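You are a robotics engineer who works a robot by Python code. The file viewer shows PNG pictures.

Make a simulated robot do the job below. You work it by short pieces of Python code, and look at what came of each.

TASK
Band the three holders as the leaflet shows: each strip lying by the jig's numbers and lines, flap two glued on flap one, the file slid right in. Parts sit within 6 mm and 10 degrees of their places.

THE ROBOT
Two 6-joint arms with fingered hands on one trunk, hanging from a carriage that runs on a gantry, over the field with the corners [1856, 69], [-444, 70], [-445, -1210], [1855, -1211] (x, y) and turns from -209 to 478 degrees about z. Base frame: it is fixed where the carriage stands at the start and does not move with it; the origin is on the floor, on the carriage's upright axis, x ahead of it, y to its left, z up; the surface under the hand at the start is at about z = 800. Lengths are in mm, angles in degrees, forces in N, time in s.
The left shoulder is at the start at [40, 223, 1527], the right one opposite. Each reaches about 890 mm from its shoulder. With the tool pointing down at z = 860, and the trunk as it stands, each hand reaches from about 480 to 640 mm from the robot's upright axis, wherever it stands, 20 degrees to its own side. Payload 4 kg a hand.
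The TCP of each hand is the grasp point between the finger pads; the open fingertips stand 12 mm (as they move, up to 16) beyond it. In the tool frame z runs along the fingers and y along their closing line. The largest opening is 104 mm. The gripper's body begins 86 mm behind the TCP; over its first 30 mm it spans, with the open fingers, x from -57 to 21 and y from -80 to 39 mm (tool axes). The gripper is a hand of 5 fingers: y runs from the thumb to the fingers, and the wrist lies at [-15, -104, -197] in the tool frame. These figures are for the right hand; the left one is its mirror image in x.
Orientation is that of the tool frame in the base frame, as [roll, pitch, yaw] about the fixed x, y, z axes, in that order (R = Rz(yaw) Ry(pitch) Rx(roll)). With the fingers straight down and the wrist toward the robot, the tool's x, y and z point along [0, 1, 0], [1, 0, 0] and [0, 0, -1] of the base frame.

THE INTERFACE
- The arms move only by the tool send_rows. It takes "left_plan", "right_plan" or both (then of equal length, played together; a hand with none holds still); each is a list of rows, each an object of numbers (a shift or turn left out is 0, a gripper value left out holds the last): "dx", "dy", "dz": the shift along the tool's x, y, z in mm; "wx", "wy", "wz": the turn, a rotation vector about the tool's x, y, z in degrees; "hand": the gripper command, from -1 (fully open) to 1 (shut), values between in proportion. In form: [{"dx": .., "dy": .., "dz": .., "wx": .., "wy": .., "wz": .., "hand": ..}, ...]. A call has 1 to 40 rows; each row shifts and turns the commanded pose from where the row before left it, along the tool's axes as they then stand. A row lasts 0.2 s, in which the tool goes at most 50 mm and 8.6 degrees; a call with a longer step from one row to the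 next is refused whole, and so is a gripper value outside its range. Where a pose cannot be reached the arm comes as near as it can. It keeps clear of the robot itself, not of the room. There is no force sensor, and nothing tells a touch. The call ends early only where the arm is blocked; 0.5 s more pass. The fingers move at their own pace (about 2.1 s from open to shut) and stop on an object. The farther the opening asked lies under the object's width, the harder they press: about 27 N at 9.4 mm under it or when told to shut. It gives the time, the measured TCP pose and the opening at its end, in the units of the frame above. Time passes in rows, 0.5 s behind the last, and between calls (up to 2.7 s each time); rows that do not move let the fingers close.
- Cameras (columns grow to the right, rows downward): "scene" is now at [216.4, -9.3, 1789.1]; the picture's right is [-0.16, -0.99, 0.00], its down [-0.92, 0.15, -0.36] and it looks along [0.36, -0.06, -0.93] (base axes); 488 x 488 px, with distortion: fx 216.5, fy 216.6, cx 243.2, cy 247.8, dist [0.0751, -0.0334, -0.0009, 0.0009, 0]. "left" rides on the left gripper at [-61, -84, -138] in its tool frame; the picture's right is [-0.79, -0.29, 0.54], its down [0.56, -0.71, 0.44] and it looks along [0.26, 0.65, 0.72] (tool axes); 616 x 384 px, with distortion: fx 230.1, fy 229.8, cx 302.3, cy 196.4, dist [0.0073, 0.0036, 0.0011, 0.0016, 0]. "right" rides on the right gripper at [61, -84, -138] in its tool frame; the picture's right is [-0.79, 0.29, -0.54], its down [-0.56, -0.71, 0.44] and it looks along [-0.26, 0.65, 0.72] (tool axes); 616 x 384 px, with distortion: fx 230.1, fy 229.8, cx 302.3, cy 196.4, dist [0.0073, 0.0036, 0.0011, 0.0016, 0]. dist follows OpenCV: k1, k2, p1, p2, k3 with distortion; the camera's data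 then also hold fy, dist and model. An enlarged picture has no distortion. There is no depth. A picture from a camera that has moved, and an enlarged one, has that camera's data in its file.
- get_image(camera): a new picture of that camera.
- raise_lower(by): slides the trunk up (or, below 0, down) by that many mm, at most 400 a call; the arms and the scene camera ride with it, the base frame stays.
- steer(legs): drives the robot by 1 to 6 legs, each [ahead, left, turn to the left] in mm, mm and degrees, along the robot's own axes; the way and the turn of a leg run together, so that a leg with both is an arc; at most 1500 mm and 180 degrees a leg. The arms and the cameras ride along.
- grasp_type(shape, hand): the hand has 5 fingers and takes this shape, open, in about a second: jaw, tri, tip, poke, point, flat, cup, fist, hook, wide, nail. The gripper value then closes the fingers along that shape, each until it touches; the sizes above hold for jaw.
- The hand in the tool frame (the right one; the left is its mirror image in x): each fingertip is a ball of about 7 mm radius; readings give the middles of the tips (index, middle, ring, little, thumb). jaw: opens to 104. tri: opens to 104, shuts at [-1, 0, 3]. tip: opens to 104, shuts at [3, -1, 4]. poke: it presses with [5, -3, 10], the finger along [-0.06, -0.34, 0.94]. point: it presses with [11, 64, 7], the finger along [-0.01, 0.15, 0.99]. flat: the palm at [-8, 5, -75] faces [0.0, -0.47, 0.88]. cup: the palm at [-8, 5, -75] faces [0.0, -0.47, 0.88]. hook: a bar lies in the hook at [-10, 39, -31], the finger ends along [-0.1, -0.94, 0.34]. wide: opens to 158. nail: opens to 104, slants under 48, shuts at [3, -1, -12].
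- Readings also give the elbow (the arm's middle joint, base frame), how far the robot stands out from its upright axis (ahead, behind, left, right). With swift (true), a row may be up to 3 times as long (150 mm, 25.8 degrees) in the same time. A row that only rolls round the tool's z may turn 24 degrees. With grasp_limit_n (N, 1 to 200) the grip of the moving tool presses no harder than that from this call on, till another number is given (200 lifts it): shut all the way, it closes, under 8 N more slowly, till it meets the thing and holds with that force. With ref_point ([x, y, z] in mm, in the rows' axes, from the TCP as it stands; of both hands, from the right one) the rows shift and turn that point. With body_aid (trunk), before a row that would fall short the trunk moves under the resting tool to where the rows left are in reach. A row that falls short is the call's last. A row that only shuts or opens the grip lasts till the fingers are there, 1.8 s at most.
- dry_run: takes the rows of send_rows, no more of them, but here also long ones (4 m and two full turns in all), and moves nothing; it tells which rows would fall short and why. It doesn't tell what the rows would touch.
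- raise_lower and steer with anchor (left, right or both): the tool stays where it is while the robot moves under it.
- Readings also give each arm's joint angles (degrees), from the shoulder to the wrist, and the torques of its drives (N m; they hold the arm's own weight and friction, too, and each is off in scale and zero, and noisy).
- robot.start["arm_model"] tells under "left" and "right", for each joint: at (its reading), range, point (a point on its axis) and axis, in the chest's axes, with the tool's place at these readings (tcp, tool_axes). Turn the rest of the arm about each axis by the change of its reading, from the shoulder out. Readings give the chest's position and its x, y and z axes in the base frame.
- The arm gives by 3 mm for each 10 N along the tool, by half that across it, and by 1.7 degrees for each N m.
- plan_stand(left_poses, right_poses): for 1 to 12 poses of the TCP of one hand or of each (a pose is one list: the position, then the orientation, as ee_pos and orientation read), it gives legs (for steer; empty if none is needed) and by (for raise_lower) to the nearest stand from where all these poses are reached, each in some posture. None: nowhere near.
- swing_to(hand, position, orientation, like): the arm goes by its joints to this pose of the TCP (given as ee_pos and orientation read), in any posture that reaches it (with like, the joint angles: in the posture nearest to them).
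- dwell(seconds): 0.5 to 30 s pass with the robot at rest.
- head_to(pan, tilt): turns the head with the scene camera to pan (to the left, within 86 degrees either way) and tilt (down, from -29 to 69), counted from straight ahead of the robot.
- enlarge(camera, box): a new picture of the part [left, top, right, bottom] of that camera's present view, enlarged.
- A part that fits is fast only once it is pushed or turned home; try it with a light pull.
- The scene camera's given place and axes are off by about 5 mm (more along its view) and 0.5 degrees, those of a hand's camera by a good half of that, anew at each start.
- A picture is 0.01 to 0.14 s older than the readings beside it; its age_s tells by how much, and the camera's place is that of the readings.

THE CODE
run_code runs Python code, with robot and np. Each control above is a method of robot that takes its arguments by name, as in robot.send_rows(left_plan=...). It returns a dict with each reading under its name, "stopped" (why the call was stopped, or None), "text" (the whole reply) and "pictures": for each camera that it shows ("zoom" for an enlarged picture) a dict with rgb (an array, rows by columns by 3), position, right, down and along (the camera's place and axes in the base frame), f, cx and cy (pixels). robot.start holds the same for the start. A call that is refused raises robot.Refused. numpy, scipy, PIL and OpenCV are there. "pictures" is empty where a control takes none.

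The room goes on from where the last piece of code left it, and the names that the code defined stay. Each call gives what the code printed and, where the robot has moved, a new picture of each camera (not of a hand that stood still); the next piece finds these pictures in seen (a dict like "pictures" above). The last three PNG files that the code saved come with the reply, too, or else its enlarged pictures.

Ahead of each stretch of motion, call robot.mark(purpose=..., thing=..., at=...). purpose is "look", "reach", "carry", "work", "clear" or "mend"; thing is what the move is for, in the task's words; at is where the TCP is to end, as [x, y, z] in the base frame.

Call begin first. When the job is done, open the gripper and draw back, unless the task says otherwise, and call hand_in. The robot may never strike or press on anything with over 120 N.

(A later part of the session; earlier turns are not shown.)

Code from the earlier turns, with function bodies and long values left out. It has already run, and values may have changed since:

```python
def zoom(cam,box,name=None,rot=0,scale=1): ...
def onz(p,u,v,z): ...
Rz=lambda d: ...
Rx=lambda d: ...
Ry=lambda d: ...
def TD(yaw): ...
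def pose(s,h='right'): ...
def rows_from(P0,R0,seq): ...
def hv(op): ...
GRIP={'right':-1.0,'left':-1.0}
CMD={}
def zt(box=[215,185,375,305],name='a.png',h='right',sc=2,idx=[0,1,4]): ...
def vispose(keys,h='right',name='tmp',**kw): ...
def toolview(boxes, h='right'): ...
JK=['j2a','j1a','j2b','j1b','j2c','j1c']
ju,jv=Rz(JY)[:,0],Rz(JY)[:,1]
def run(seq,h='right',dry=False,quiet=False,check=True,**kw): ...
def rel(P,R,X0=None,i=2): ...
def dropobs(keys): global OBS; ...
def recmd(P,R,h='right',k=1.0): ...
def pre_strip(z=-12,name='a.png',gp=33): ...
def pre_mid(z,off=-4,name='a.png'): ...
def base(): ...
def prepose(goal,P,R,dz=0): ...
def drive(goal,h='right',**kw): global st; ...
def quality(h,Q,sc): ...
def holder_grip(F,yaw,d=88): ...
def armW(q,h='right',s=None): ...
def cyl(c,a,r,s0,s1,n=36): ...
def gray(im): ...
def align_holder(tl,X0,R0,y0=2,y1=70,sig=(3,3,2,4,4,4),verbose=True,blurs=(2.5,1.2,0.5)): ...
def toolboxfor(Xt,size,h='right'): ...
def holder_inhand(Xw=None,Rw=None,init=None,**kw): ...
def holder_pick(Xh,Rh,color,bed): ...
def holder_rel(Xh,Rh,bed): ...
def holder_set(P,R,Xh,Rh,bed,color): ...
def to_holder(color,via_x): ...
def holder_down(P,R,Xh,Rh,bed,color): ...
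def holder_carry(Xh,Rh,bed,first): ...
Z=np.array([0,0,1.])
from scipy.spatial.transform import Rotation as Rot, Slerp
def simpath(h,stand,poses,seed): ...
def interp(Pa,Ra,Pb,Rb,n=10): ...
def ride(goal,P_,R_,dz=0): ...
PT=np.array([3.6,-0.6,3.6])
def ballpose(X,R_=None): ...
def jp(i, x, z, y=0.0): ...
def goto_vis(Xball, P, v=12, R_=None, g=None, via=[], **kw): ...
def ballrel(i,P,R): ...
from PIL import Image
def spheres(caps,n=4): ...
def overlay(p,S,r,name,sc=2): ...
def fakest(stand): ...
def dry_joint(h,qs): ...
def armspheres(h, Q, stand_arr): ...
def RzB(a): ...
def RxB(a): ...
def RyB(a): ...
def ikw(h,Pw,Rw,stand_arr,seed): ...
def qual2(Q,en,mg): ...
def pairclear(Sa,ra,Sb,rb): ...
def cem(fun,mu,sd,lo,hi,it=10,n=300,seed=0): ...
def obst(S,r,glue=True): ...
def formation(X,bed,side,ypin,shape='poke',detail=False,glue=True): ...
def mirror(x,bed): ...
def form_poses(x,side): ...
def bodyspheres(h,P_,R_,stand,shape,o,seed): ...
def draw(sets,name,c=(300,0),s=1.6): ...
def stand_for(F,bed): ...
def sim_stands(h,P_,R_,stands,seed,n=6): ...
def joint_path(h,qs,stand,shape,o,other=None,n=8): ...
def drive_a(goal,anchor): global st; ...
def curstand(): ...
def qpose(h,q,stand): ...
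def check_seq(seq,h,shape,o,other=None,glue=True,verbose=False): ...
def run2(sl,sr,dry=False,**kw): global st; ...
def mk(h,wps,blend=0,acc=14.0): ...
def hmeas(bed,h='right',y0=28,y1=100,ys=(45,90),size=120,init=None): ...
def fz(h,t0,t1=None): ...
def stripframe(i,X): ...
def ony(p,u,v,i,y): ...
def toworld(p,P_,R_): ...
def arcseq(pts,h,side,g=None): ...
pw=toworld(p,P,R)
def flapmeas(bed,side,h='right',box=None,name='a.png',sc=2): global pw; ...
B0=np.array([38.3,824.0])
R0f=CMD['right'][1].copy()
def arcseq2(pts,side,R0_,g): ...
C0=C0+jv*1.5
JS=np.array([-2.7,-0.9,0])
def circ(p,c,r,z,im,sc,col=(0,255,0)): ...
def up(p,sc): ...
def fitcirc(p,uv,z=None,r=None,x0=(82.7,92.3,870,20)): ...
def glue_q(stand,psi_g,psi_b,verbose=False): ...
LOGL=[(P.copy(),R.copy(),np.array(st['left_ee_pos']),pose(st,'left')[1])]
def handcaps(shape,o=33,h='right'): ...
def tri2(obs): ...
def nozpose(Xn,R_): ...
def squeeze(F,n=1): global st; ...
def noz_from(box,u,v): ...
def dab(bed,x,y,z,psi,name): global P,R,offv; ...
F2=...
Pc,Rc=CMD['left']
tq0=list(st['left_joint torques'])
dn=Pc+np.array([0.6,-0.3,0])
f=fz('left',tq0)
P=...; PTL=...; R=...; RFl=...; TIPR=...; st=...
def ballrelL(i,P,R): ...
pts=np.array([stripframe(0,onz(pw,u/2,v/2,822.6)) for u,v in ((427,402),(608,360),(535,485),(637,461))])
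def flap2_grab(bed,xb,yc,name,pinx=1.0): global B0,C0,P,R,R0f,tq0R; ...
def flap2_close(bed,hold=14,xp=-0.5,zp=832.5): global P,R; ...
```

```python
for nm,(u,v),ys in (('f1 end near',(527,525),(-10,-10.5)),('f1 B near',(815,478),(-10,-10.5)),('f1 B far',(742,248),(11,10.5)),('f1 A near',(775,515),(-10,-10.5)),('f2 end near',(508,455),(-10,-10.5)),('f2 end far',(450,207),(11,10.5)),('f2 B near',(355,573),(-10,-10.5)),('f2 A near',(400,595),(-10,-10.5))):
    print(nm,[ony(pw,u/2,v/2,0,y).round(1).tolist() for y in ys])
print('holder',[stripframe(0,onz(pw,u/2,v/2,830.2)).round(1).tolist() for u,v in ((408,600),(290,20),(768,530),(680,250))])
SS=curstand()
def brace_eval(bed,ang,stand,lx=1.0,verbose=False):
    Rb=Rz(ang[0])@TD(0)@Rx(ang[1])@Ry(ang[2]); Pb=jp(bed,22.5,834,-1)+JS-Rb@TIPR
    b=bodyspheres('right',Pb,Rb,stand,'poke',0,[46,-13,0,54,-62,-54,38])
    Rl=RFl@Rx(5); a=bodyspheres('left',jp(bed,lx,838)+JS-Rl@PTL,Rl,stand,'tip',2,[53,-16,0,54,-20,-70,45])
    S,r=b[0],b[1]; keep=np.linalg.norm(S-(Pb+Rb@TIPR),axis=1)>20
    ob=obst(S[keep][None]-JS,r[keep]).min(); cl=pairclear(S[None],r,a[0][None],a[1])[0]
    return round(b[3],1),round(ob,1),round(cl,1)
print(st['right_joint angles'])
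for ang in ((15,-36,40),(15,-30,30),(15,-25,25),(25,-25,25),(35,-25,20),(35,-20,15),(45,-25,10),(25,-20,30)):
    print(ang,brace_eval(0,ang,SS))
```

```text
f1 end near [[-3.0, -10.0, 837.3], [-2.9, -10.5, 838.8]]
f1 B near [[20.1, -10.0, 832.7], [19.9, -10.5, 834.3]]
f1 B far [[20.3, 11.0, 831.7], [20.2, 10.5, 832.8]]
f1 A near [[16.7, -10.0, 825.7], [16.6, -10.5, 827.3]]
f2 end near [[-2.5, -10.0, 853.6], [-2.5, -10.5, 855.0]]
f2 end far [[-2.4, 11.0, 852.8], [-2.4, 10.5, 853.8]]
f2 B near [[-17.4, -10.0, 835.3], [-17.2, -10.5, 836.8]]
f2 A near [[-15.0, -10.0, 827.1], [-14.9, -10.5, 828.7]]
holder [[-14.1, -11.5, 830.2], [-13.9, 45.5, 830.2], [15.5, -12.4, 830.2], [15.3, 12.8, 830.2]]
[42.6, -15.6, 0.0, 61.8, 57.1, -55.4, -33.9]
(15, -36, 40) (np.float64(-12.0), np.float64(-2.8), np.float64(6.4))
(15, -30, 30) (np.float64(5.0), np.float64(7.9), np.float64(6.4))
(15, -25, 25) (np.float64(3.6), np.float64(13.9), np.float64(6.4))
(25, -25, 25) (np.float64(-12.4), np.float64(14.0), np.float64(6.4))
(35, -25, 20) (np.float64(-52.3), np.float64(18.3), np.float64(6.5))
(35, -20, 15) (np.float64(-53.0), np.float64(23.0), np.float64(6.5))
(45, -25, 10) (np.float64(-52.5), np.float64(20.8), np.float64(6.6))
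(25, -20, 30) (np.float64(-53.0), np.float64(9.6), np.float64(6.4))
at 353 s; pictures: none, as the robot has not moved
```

```python
Rb=Rz(15)@TD(0)@Rx(-29)@Ry(29)
Pr,Rr=pose(st,'right'); offR=np.array([0.4,0,-0.5])
def rball(bed,x,z,y=0.0): return jp(bed,x,z,y)+JS-Rb@TIPR-offR
s_=Slerp([0,1],Rot.from_matrix([CMD['right'][1],Rb]))
sr=mk('right',[dict(p=CMD['right'][0]+Z*16+ju*3,v=10),dict(p=rball(0,29,847,-14),R=Rb,v=14,w=6),dict(p=rball(0,29.5,837,-0.5),v=8)],6)
sl=arcseq2([(20,853,2),(26,847,1),(28,842,0),(28,840.5,0)],-1,R0f,hv(2))
orr=check_seq(sr,'right','poke',0)
sr2=sr+[(rball(0,x,z,-0.5),Rb,-1) for x,z in ((25,836),(21,835.5),(17.5,831))]
sl2=sl+[sl[-1]]*(len(sr)-len(sl))+arcseq2([(22,841,0),(16.5,841,0),(14.7,832,0),(12,846,0),(1,846,3),(1,833,3)],-1,R0f,hv(2))
run2(sl2,sr2,dry=True)
robot.mark(purpose='mend',thing='flap two of the red strip',at=[float(v) for v in sl[-1][0].round()])
run2(sl,sr)
P,R=vispose(JK,'left'); print(ballrelL(0,P,R))
Pr,Rr=pose(st,'right'); print('right ball',stripframe(0,Pr+Rr@TIPR-JS))
flapmeas(0,-1,h='left',box=[286,190,446,310],name='a.png')
zoom('right',[216,170,366,290],'b.png',scale=1.6)
```

```text
min qual 5 obst -1 other 999
every row is in reach
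left [213.9, 30.8, 840.6] meas-cmd [ 0.4  0.1 -1.5] open 0.0 tq [21.24, -2.76, 0.13, 7.17, -0.79, 0.68, -0.03]
right [285.4, 37.8, 838.1] meas-cmd [ 1.4 -0.3  0.2] open 0.1 tq [18.83, -5.08, 0.27, 6.67, 0.05, 0.53, 0.17]
vis [218.25  31.59 840.27] [-177.73   18.75 -163.42] n 2 rms 0.02 read [214.1   30.45 840.27] vis-cmd [ 4.71  0.87 -1.86]
[[-26.58   3.33 838.22]
 [-31.52  -8.08 837.52]]
right ball [ 30.47  -0.85 837.69]
at 355 s; pictures: scene, right, left, a.png, b.png
```

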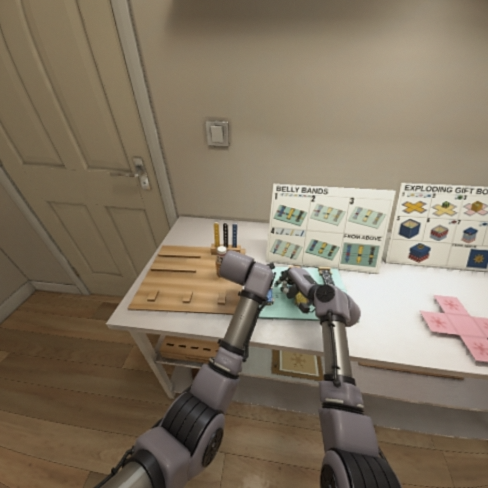

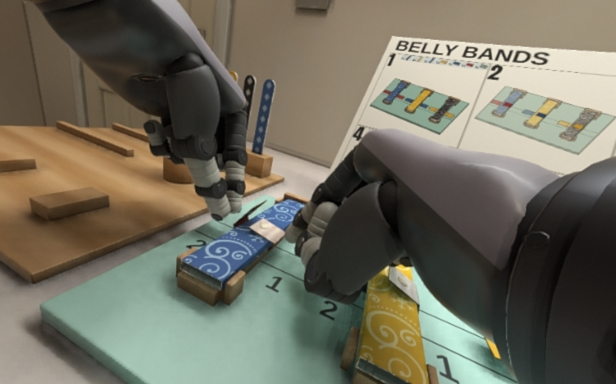

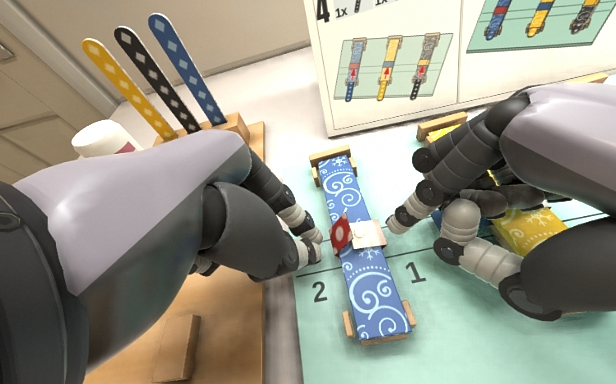

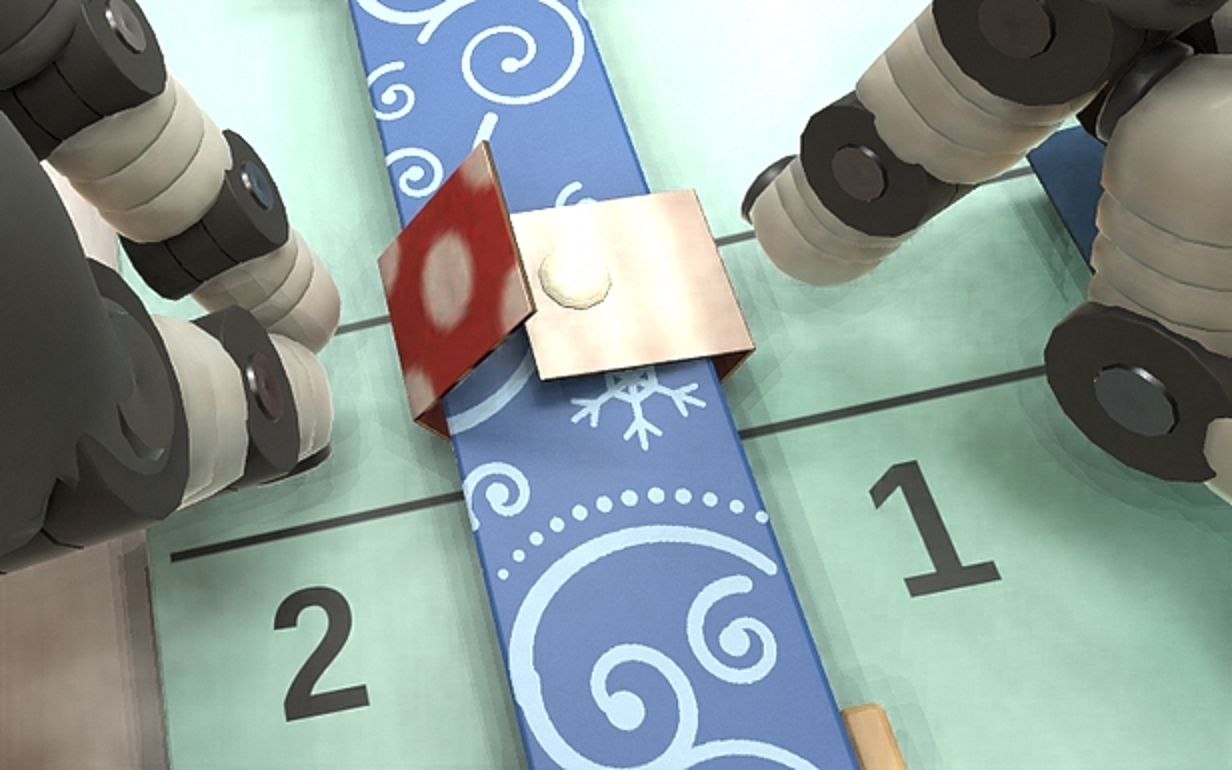

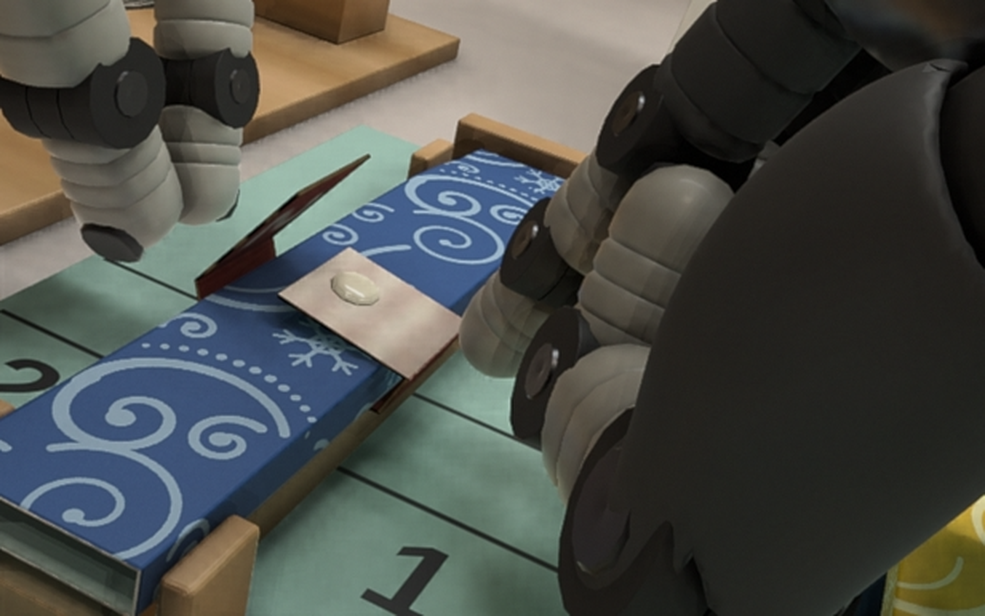

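```python
C0=C0+jv*2.0
tqL=list(st['left_joint torques']); tqR=list(st['right_joint torques'])
sr=[(rball(0,x,z,0),Rb,-1) for x,z in ((26,835.8),(22.5,835),(20,834.3),(18.5,833),(17.5,831.5),(16.8,830.3))]
sl=arcseq2([(27,841,0),(25,841.5,0),(22,842,0),(19,842,0),(16.5,841.5,0),(15,839,0),(14.3,836,0),(13.8,833,0)],-1,R0f,hv(2))
run2(sl+[sl[-1]]*5,sr)
print('left',fz('left',tqL)[1],'right',fz('right',tqR)[1],st['clock'])
P,R=vispose(JK,'left'); print(ballrelL(0,P,R))
Pr,Rr=pose(st,'right'); print('right ball',stripframe(0,Pr+Rr@TIPR-JS))
flapmeas(0,-1,h='left',box=[286,200,406,290],name='a.png')
zoom('right',[226,180,346,275],'b.png',scale=1.6)
```

```text
left [227.5, 35.0, 834.5] meas-cmd [ 0.   0.9 -0.1] open 0.0 tq [20.02, -3.17, -0.22, 6.61, -0.81, 0.46, -0.07]
right [272.5, 37.4, 832.4] meas-cmd [1.2 0.  1.2] open 0.1 tq [19.27, -5.36, 0.32, 6.43, 0.11, 0.5, 0.14]
left [ 1.8 -7.   nan  1.4 -0.4  1.8  nan] right [-0.6 -1.5  nan  0.5 -0.6  0.3  nan] 357.6
vis [231.44  35.69 833.06] [-177.94   18.74 -163.45] n 1 rms 0.00 read [227.9   34.75 833.64] vis-cmd [ 3.95  1.64 -1.56]
[[-14.39   4.64 832.  ]
 [-19.05  -5.43 830.35]]
right ball [ 17.59  -0.03 831.99]
at 359 s; pictures: scene, right, left, a.png, b.png
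```

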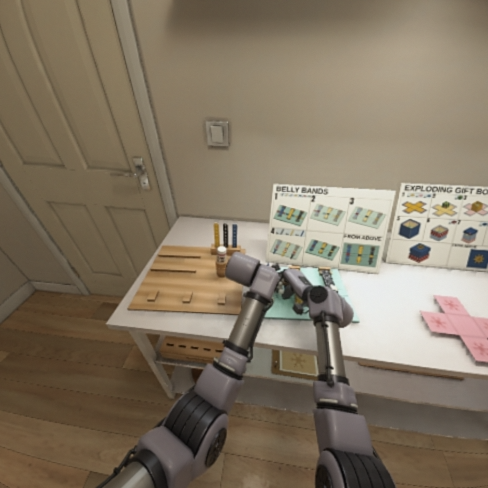

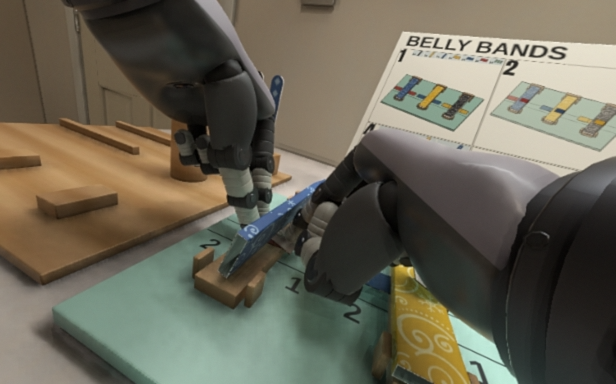

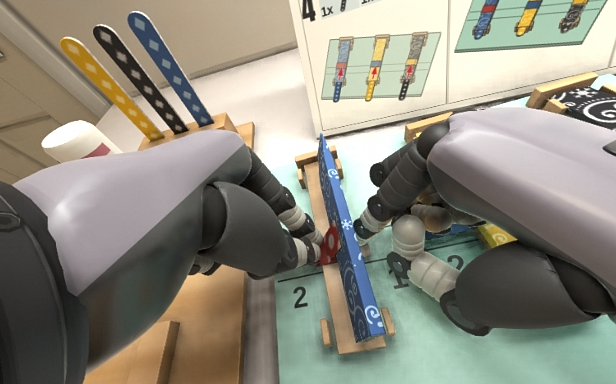

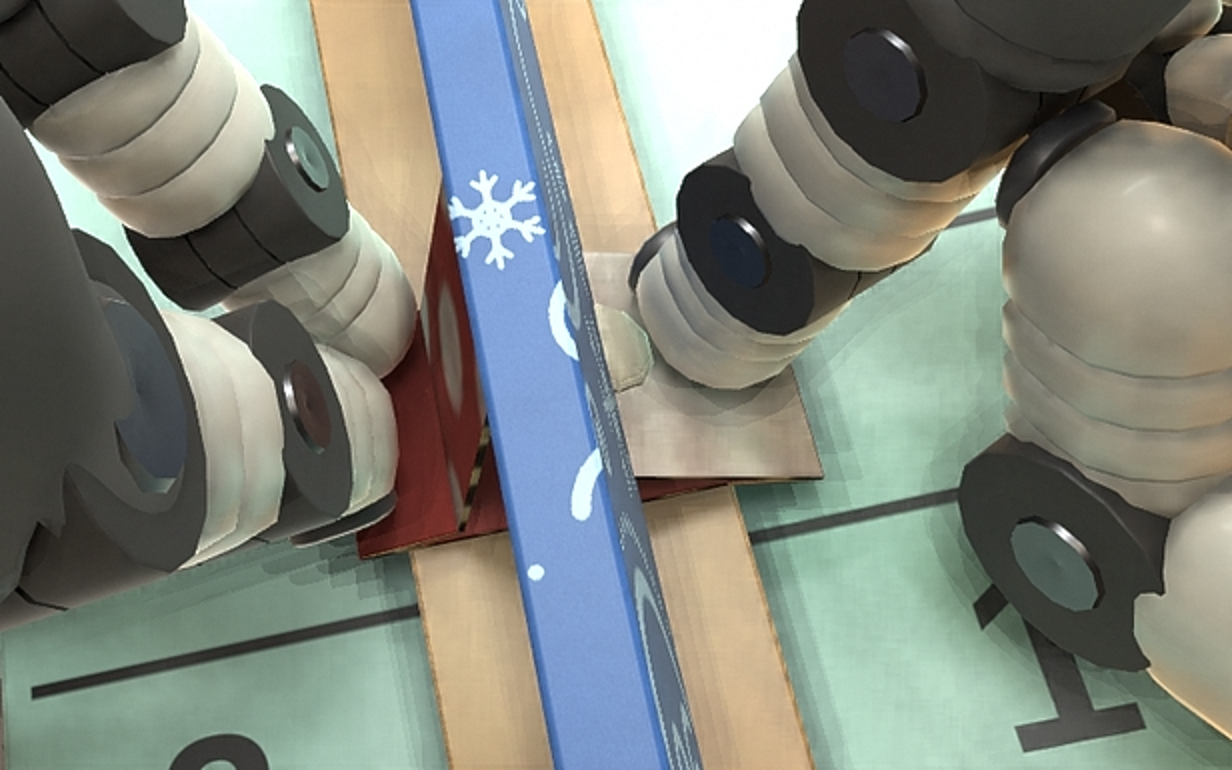

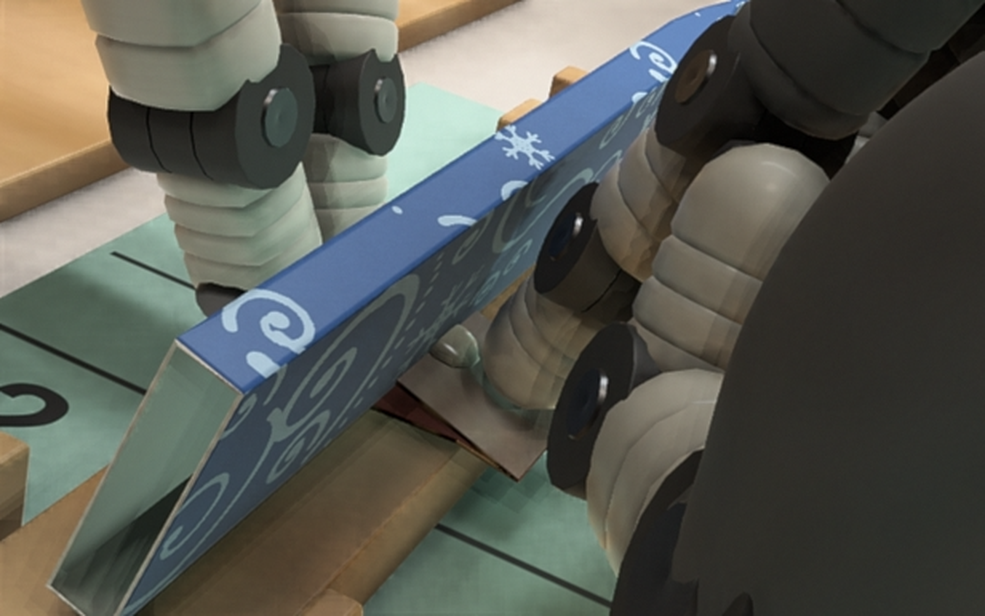

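```python
zoom('left',[270,115,430,375],'a.png',scale=2.2)
zoom('right',[170,160,360,320],'b.png',scale=2)
zoom('scene',[245,250,305,310],'c.png',scale=2)
```

```text
at 362 s; pictures: a.png, b.png, c.png
```

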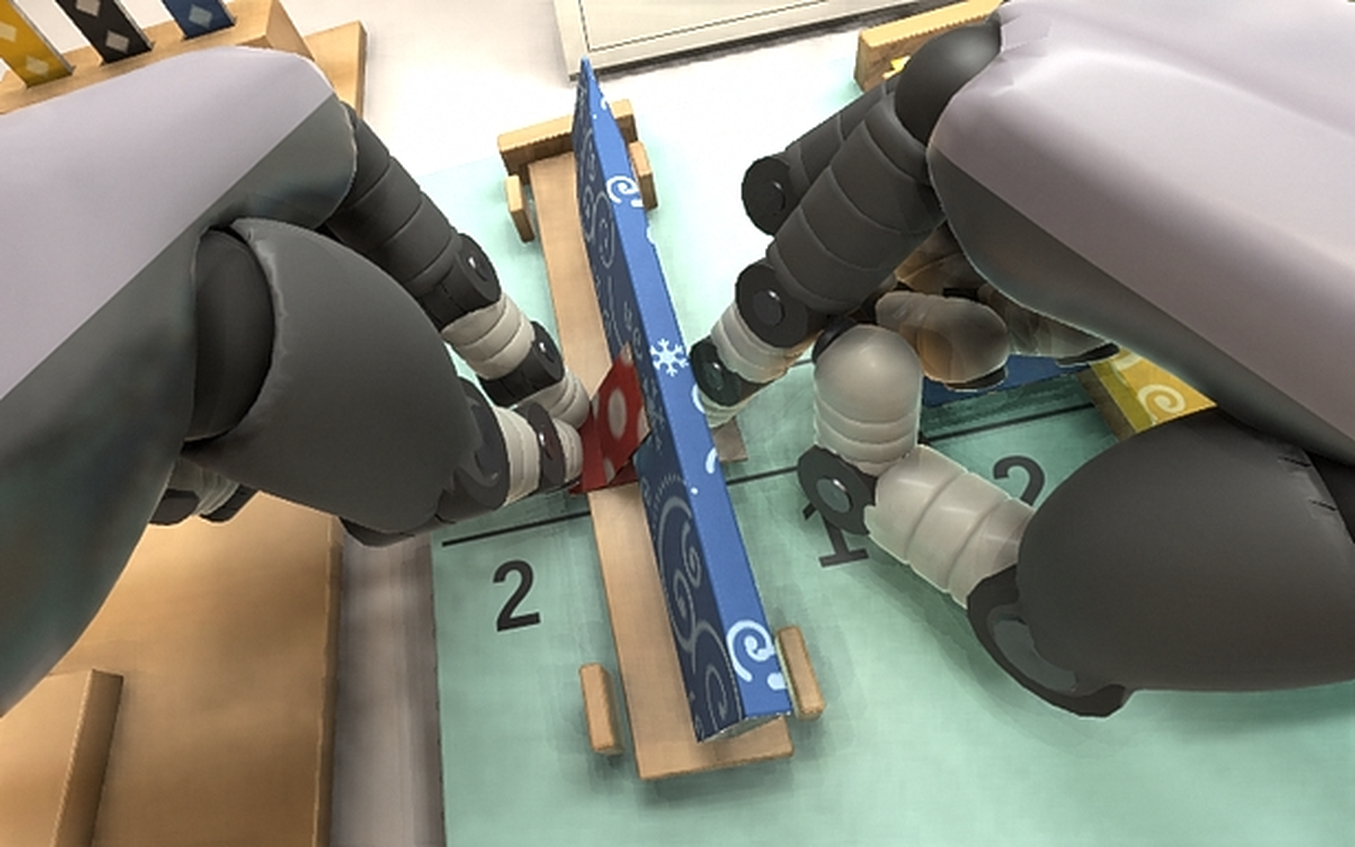

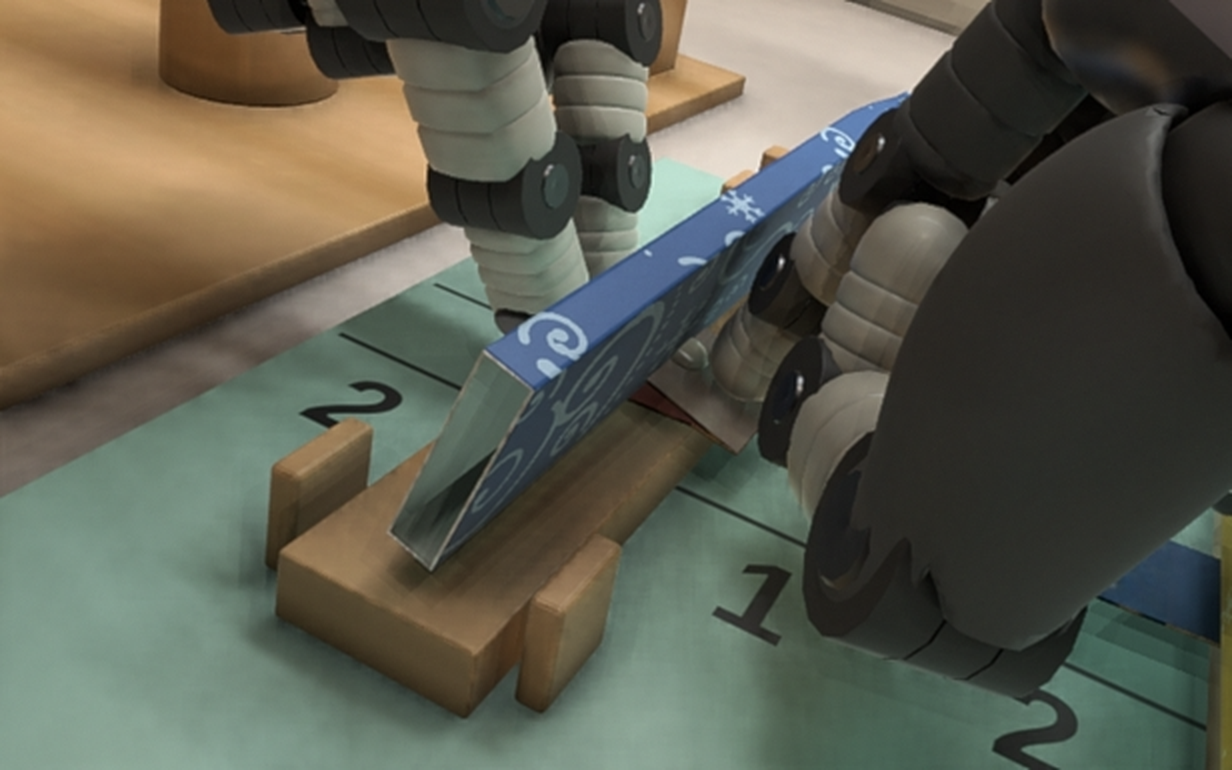

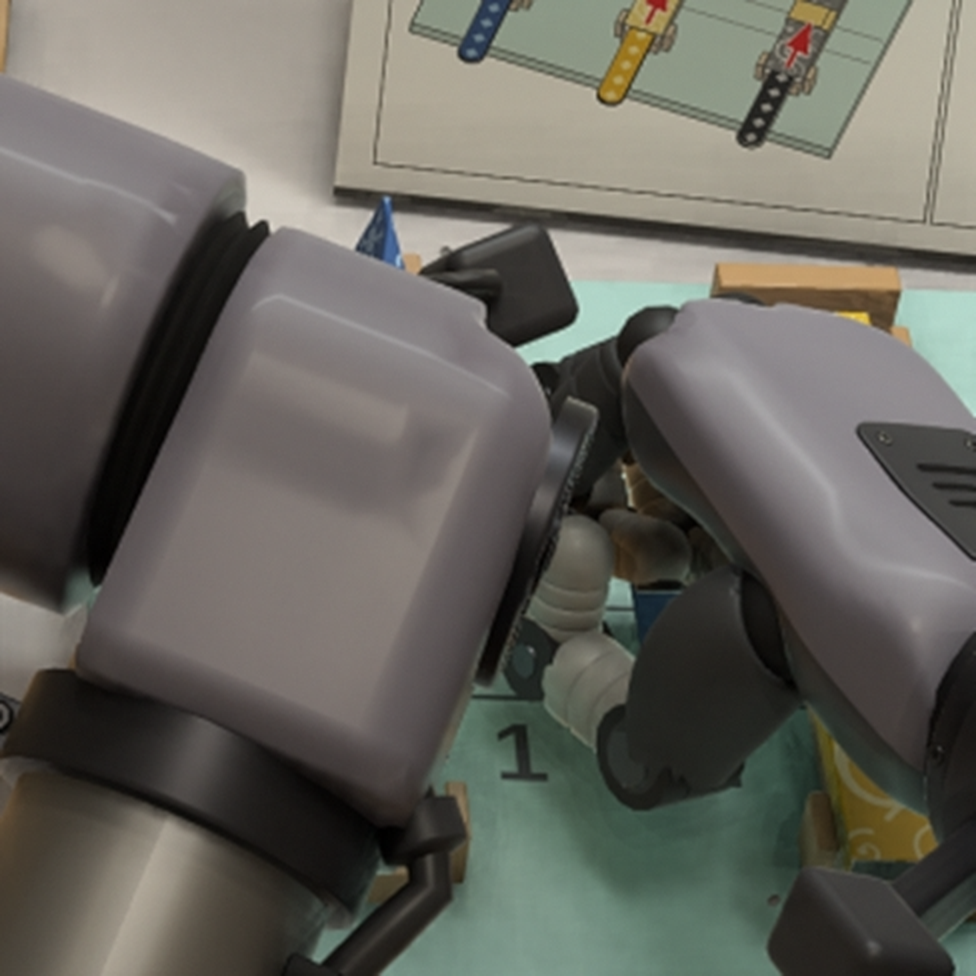

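```python
P,R=vispose(JK,'left'); PLv,RLv=P.copy(),R.copy()
try:
    PRv,RRv=vispose(JK,'right')
except Exception as e:
    print(e); PRv,RRv=pose(st,'right'); PRv=PRv-JS
vA=toworld(toolview([[310,280,410,355]],'left')[0],PLv,RLv)
vB=toworld(toolview([[200,205,330,300]],'right')[0],PRv,RRv)
vC=toworld(toolview([[305,215,385,275]],'left')[0],PLv,RLv)
for nm,v in (('a',vA),('b',vB),('c',vC)): Image.fromarray(up(v,2)).save(nm+'.png')
```

```text
vis [231.36  35.72 832.99] [-177.95   18.74 -163.45] n 1 rms 0.00 read [227.9   34.77 833.56] vis-cmd [ 3.87  1.66 -1.64]
vis [274.31  38.24 830.85] [ 147.52  -25.26 -150.02] n 3 rms 0.03 read [271.76  37.01 830.46] vis-cmd [ 3.01  0.89 -0.37]
at 365 s; pictures: a.png, b.png, c.png
```

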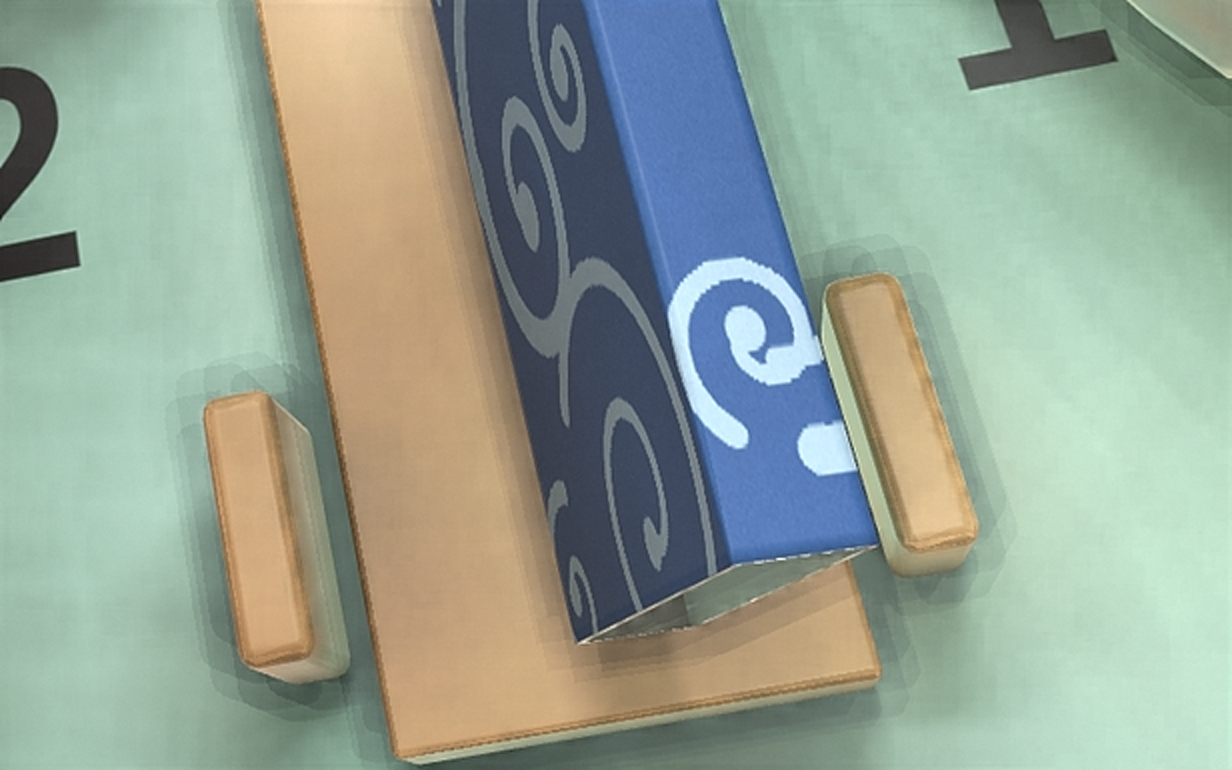

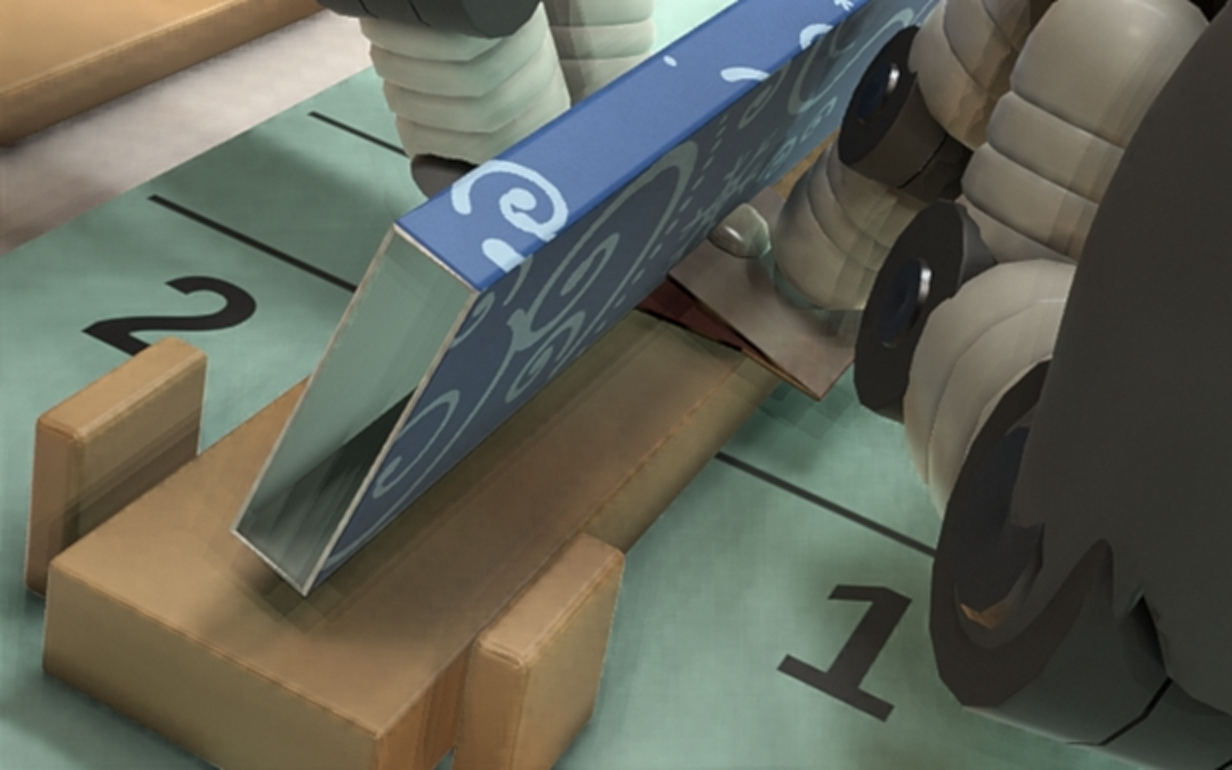

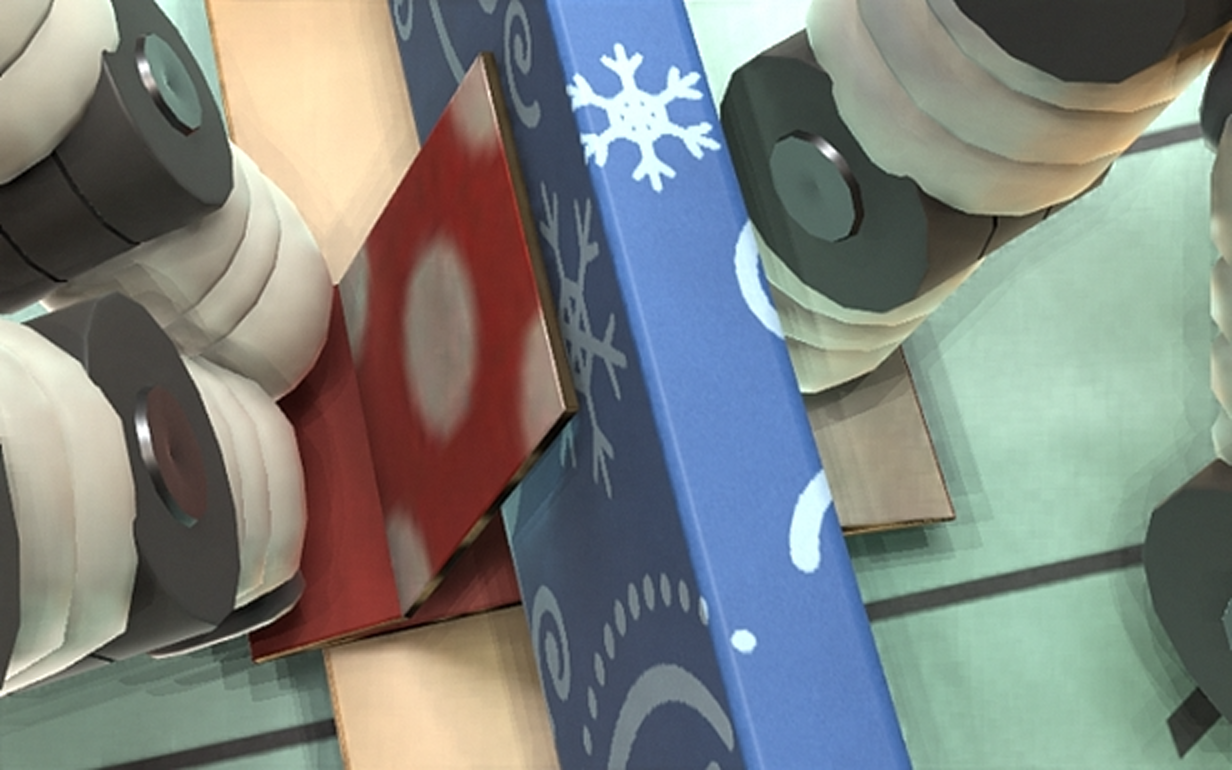

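```python
def T2(a,b): 
    X,e=tri2([(a[0],a[1]/2,a[2]/2),(b[0],b[1]/2,b[2]/2)]); return stripframe(0,X).round(1).tolist(),e
print('mouth UL',T2((vA,730,563),(vB,395,225)))
print('mouth UR',T2((vA,877,546),(vB,480,291)))
print('mouth LL',T2((vA,578,643),(vB,232,531)))
print('mouth LR',T2((vA,695,625),(vB,305,596)))
print('bed front left',T2((vA,395,755),(vB,48,562)),'right',T2((vA,880,680),(vB,378,737)))
print('flap1 B near',T2((vC,955,518),(vB,820,400)))
for nm,(u,v),z in (("A' near",(255,660),822.6),("B' near",(405,615),823.6),("mid near",(520,606),822.4),("B' far",(335,285),823.6)):
    print(nm,stripframe(0,onz(vC,u/2,v/2,z)).round(1))
print('f2 end near',[ony(vC,572/2,412/2,0,y).round(1).tolist() for y in (-9,-10,-11)],'far',[ony(vC,487/2,55/2,0,y).round(1).tolist() for y in (12,11,10)])
print('f1 near edge',[ony(vB,668/2,277/2,0,y).round(1).tolist() for y in (-9,-10,-11)],'dot',[ony(vB,742/2,232/2,0,y).round(1).tolist() for y in (1,3)])
print('right ball',stripframe(0,PRv+RRv@np.array(st['right_fingertips'][0])),'left',ballrelL(0,PLv,RLv))
vD=toworld(toolview([[290,120,370,190]],'left')[0],PLv,RLv); Image.fromarray(up(vD,2)).save('a.png')
```

```text
mouth UL ([7.2, -61.8, 856.7], [0.28, 0.28])
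mouth UR ([13.8, -61.9, 854.9], [0.29, 0.29])
mouth LL ([-1.8, -61.8, 828.5], [0.18, 0.18])
mouth LR ([4.6, -61.8, 826.2], [0.15, 0.15])
bed front left ([-13.8, -65.2, 821.9], [0.02, 0.02]) right ([13.8, -65.4, 822.0], [0.26, 0.26])
flap1 B near ([22.0, -12.3, 821.9], [0.26, 0.26])
A' near [-17.9 -12.2 822.6]
B' near [ -8.9 -11.8 823.6]
mid near [ -2.6 -12.3 822.4]
B' far [ -9.2   9.  823.6]
f2 end near [[3.1, -9.0, 839.0], [3.2, -10.0, 841.3], [3.2, -11.0, 843.6]] far [[3.3, 12.0, 840.8], [3.3, 11.0, 842.5], [3.4, 10.0, 844.2]]
f1 near edge [[4.1, -9.0, 825.4], [4.5, -10.0, 826.1], [4.9, -11.0, 826.8]] dot [[6.6, 1.0, 826.7], [5.8, 3.0, 825.5]]
right ball [ 14.89   3.07 831.28] left [[-14.48   4.68 831.93]
 [-19.13  -5.4  830.27]]
at 367 s; pictures: a.png
```

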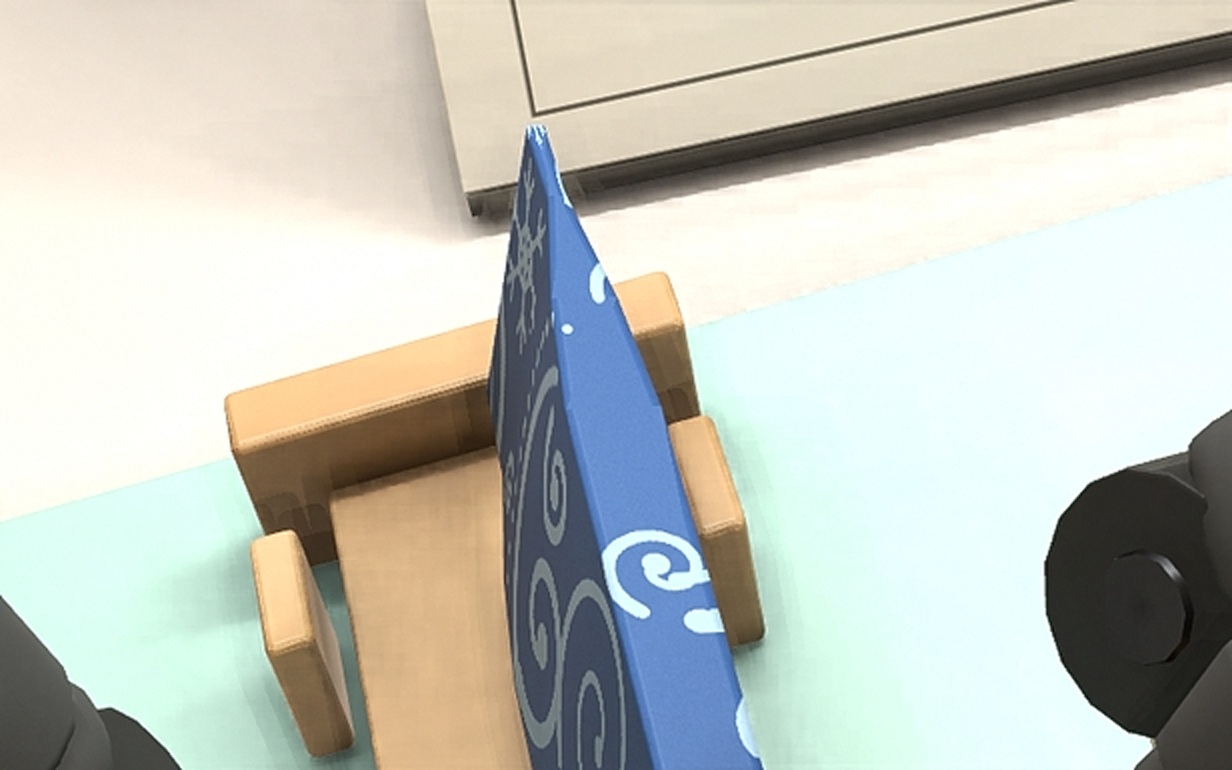

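```python
import inspect
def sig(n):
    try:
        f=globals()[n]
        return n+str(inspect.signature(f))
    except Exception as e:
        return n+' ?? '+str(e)
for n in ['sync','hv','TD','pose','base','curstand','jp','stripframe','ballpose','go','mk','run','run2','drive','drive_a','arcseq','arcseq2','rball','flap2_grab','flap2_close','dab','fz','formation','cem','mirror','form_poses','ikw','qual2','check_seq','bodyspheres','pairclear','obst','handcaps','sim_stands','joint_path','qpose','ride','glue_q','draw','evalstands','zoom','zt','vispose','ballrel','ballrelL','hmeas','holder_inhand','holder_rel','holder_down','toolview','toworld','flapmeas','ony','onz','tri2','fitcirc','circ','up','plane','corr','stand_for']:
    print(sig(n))
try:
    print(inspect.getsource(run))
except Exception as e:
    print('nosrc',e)
from PIL import Image
for c in ['scene','left','right']:
    r=robot.get_image(camera=c)
    Image.fromarray(r['pictures'][c]['rgb']).save(c+'.png')
print(r['text'][:3000])
```

```text
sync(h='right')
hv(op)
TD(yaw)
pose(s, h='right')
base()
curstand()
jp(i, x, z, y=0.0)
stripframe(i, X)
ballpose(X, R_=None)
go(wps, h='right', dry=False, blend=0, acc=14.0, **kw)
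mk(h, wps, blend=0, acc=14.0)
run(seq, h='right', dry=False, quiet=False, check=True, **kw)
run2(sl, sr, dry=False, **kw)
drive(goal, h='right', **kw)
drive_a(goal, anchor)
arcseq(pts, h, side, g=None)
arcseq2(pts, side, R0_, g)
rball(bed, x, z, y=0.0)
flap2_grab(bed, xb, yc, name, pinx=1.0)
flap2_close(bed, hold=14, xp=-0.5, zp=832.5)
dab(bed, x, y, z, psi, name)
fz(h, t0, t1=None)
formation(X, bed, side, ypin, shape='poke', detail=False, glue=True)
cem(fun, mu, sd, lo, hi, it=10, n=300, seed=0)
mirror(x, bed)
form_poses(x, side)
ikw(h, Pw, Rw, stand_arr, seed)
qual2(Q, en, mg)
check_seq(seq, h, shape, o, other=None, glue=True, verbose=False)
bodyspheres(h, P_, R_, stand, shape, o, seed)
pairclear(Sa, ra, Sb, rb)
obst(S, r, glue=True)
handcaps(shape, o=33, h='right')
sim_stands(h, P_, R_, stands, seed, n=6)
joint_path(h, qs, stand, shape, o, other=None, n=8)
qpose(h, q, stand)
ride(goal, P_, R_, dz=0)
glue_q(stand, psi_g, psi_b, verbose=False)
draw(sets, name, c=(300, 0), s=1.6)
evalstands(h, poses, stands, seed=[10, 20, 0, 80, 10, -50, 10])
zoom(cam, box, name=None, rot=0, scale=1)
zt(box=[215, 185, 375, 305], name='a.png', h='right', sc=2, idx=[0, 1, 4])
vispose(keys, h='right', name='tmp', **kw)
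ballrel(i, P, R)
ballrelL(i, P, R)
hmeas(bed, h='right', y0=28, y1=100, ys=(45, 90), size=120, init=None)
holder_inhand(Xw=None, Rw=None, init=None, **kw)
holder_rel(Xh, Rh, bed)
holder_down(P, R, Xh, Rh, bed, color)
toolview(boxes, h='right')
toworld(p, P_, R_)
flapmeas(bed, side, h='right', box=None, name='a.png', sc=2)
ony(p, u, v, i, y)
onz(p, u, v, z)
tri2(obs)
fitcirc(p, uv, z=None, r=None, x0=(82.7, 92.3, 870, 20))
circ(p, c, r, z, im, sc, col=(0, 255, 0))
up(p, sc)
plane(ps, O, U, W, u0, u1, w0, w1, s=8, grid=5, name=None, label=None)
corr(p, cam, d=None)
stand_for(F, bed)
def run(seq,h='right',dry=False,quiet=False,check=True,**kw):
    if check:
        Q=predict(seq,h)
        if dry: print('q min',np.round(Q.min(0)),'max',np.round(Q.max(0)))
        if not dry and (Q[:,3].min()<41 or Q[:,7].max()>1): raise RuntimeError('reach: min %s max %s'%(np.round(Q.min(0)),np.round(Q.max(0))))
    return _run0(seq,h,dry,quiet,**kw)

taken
at 370 s; pictures: scene.png, left.png, right.png
```

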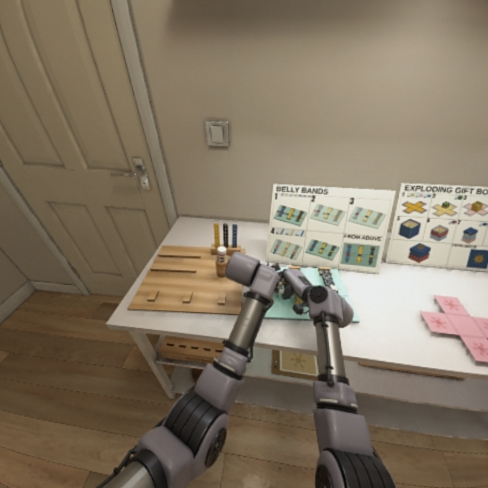

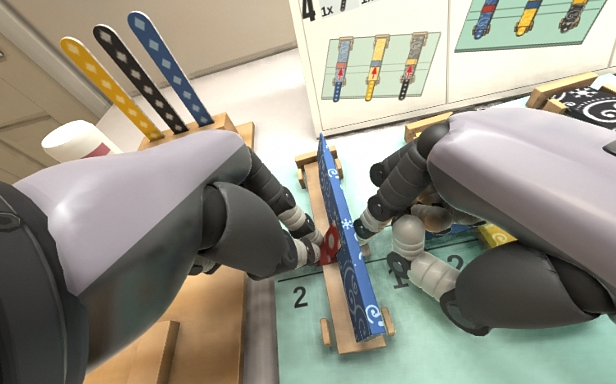

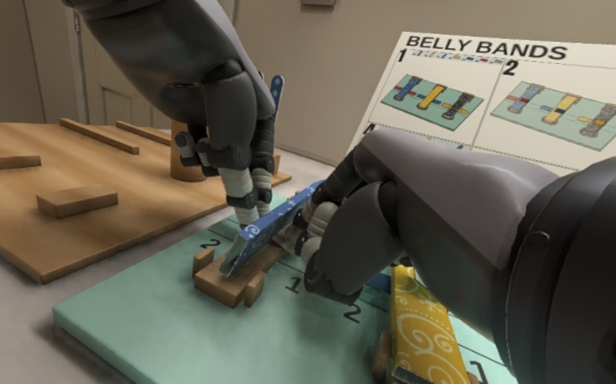

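```python
pl=zoom('left',[280,190,400,290],'a.png',scale=2)
pr=zoom('right',[210,170,340,290],'b.png',scale=2)
print(pl['rgb'].shape, pr['rgb'].shape)
print(st['text'] if 'text' in st else st.keys())
```

```text
(385, 616, 3) (385, 616, 3)
clock: 357.6
left_ee_pos: [227.5, 35.0, 834.5]
left_orientation: [-178.1, 18.8, -163.6]
left_opening: 0.0
left_shape: tip
left_fingertips: [[-5.6, 0.6, 3.0], [9.7, -4.2, -50.5], [25.8, -6.2, -59.2], [42.5, -9.8, -63.3], [1.1, -8.4, 2.8]]
left_joint angles: [48.1, -14.8, 0.0, 65.5, -17.7, -75.6, 40.8]
left_joint torques: [20.02, -3.17, -0.22, 6.61, -0.81, 0.46, -0.07]
left_elbow: [139.6, -374.6, 914.7]
right_ee_pos: [272.5, 37.4, 832.4]
right_orientation: [147.5, -25.2, -149.9]
right_opening: 0.1
right_shape: poke
right_fingertips: [[5.8, 2.7, 4.4], [-9.9, -4.2, -46.5], [-26.2, -7.5, -54.9], [-41.9, -9.3, -62.1], [5.7, -3.6, -41.2]]
right_joint angles: [52.4, -17.9, 0.0, 48.7, 41.3, -49.6, -28.1]
right_joint torques: [19.27, -5.36, 0.32, 6.43, 0.11, 0.5, 0.14]
right_elbow: [386.5, -418.6, 936.0]
left joints allow a turn about the tool's z of: [100.0, -50.0]
right joints allow a turn about the tool's z of: [10.0, -10.0]
trunk travel left (down, up): [-366.0, 434.0]
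robot x, y, heading: [205.1, -702.8, 77.5]
stands out: [784.0, 94.0, 291.0, 293.0]
chest position: [204.2, -704.0, 1112.6]
chest axes: [[0.2139, 0.9769, 0.0002], [-0.9769, 0.2139, 0.0], [0.0, -0.0002, 1.0]]
head pan, tilt: [20.0, 40.0]
at 373 s; pictures: a.png, b.png
```

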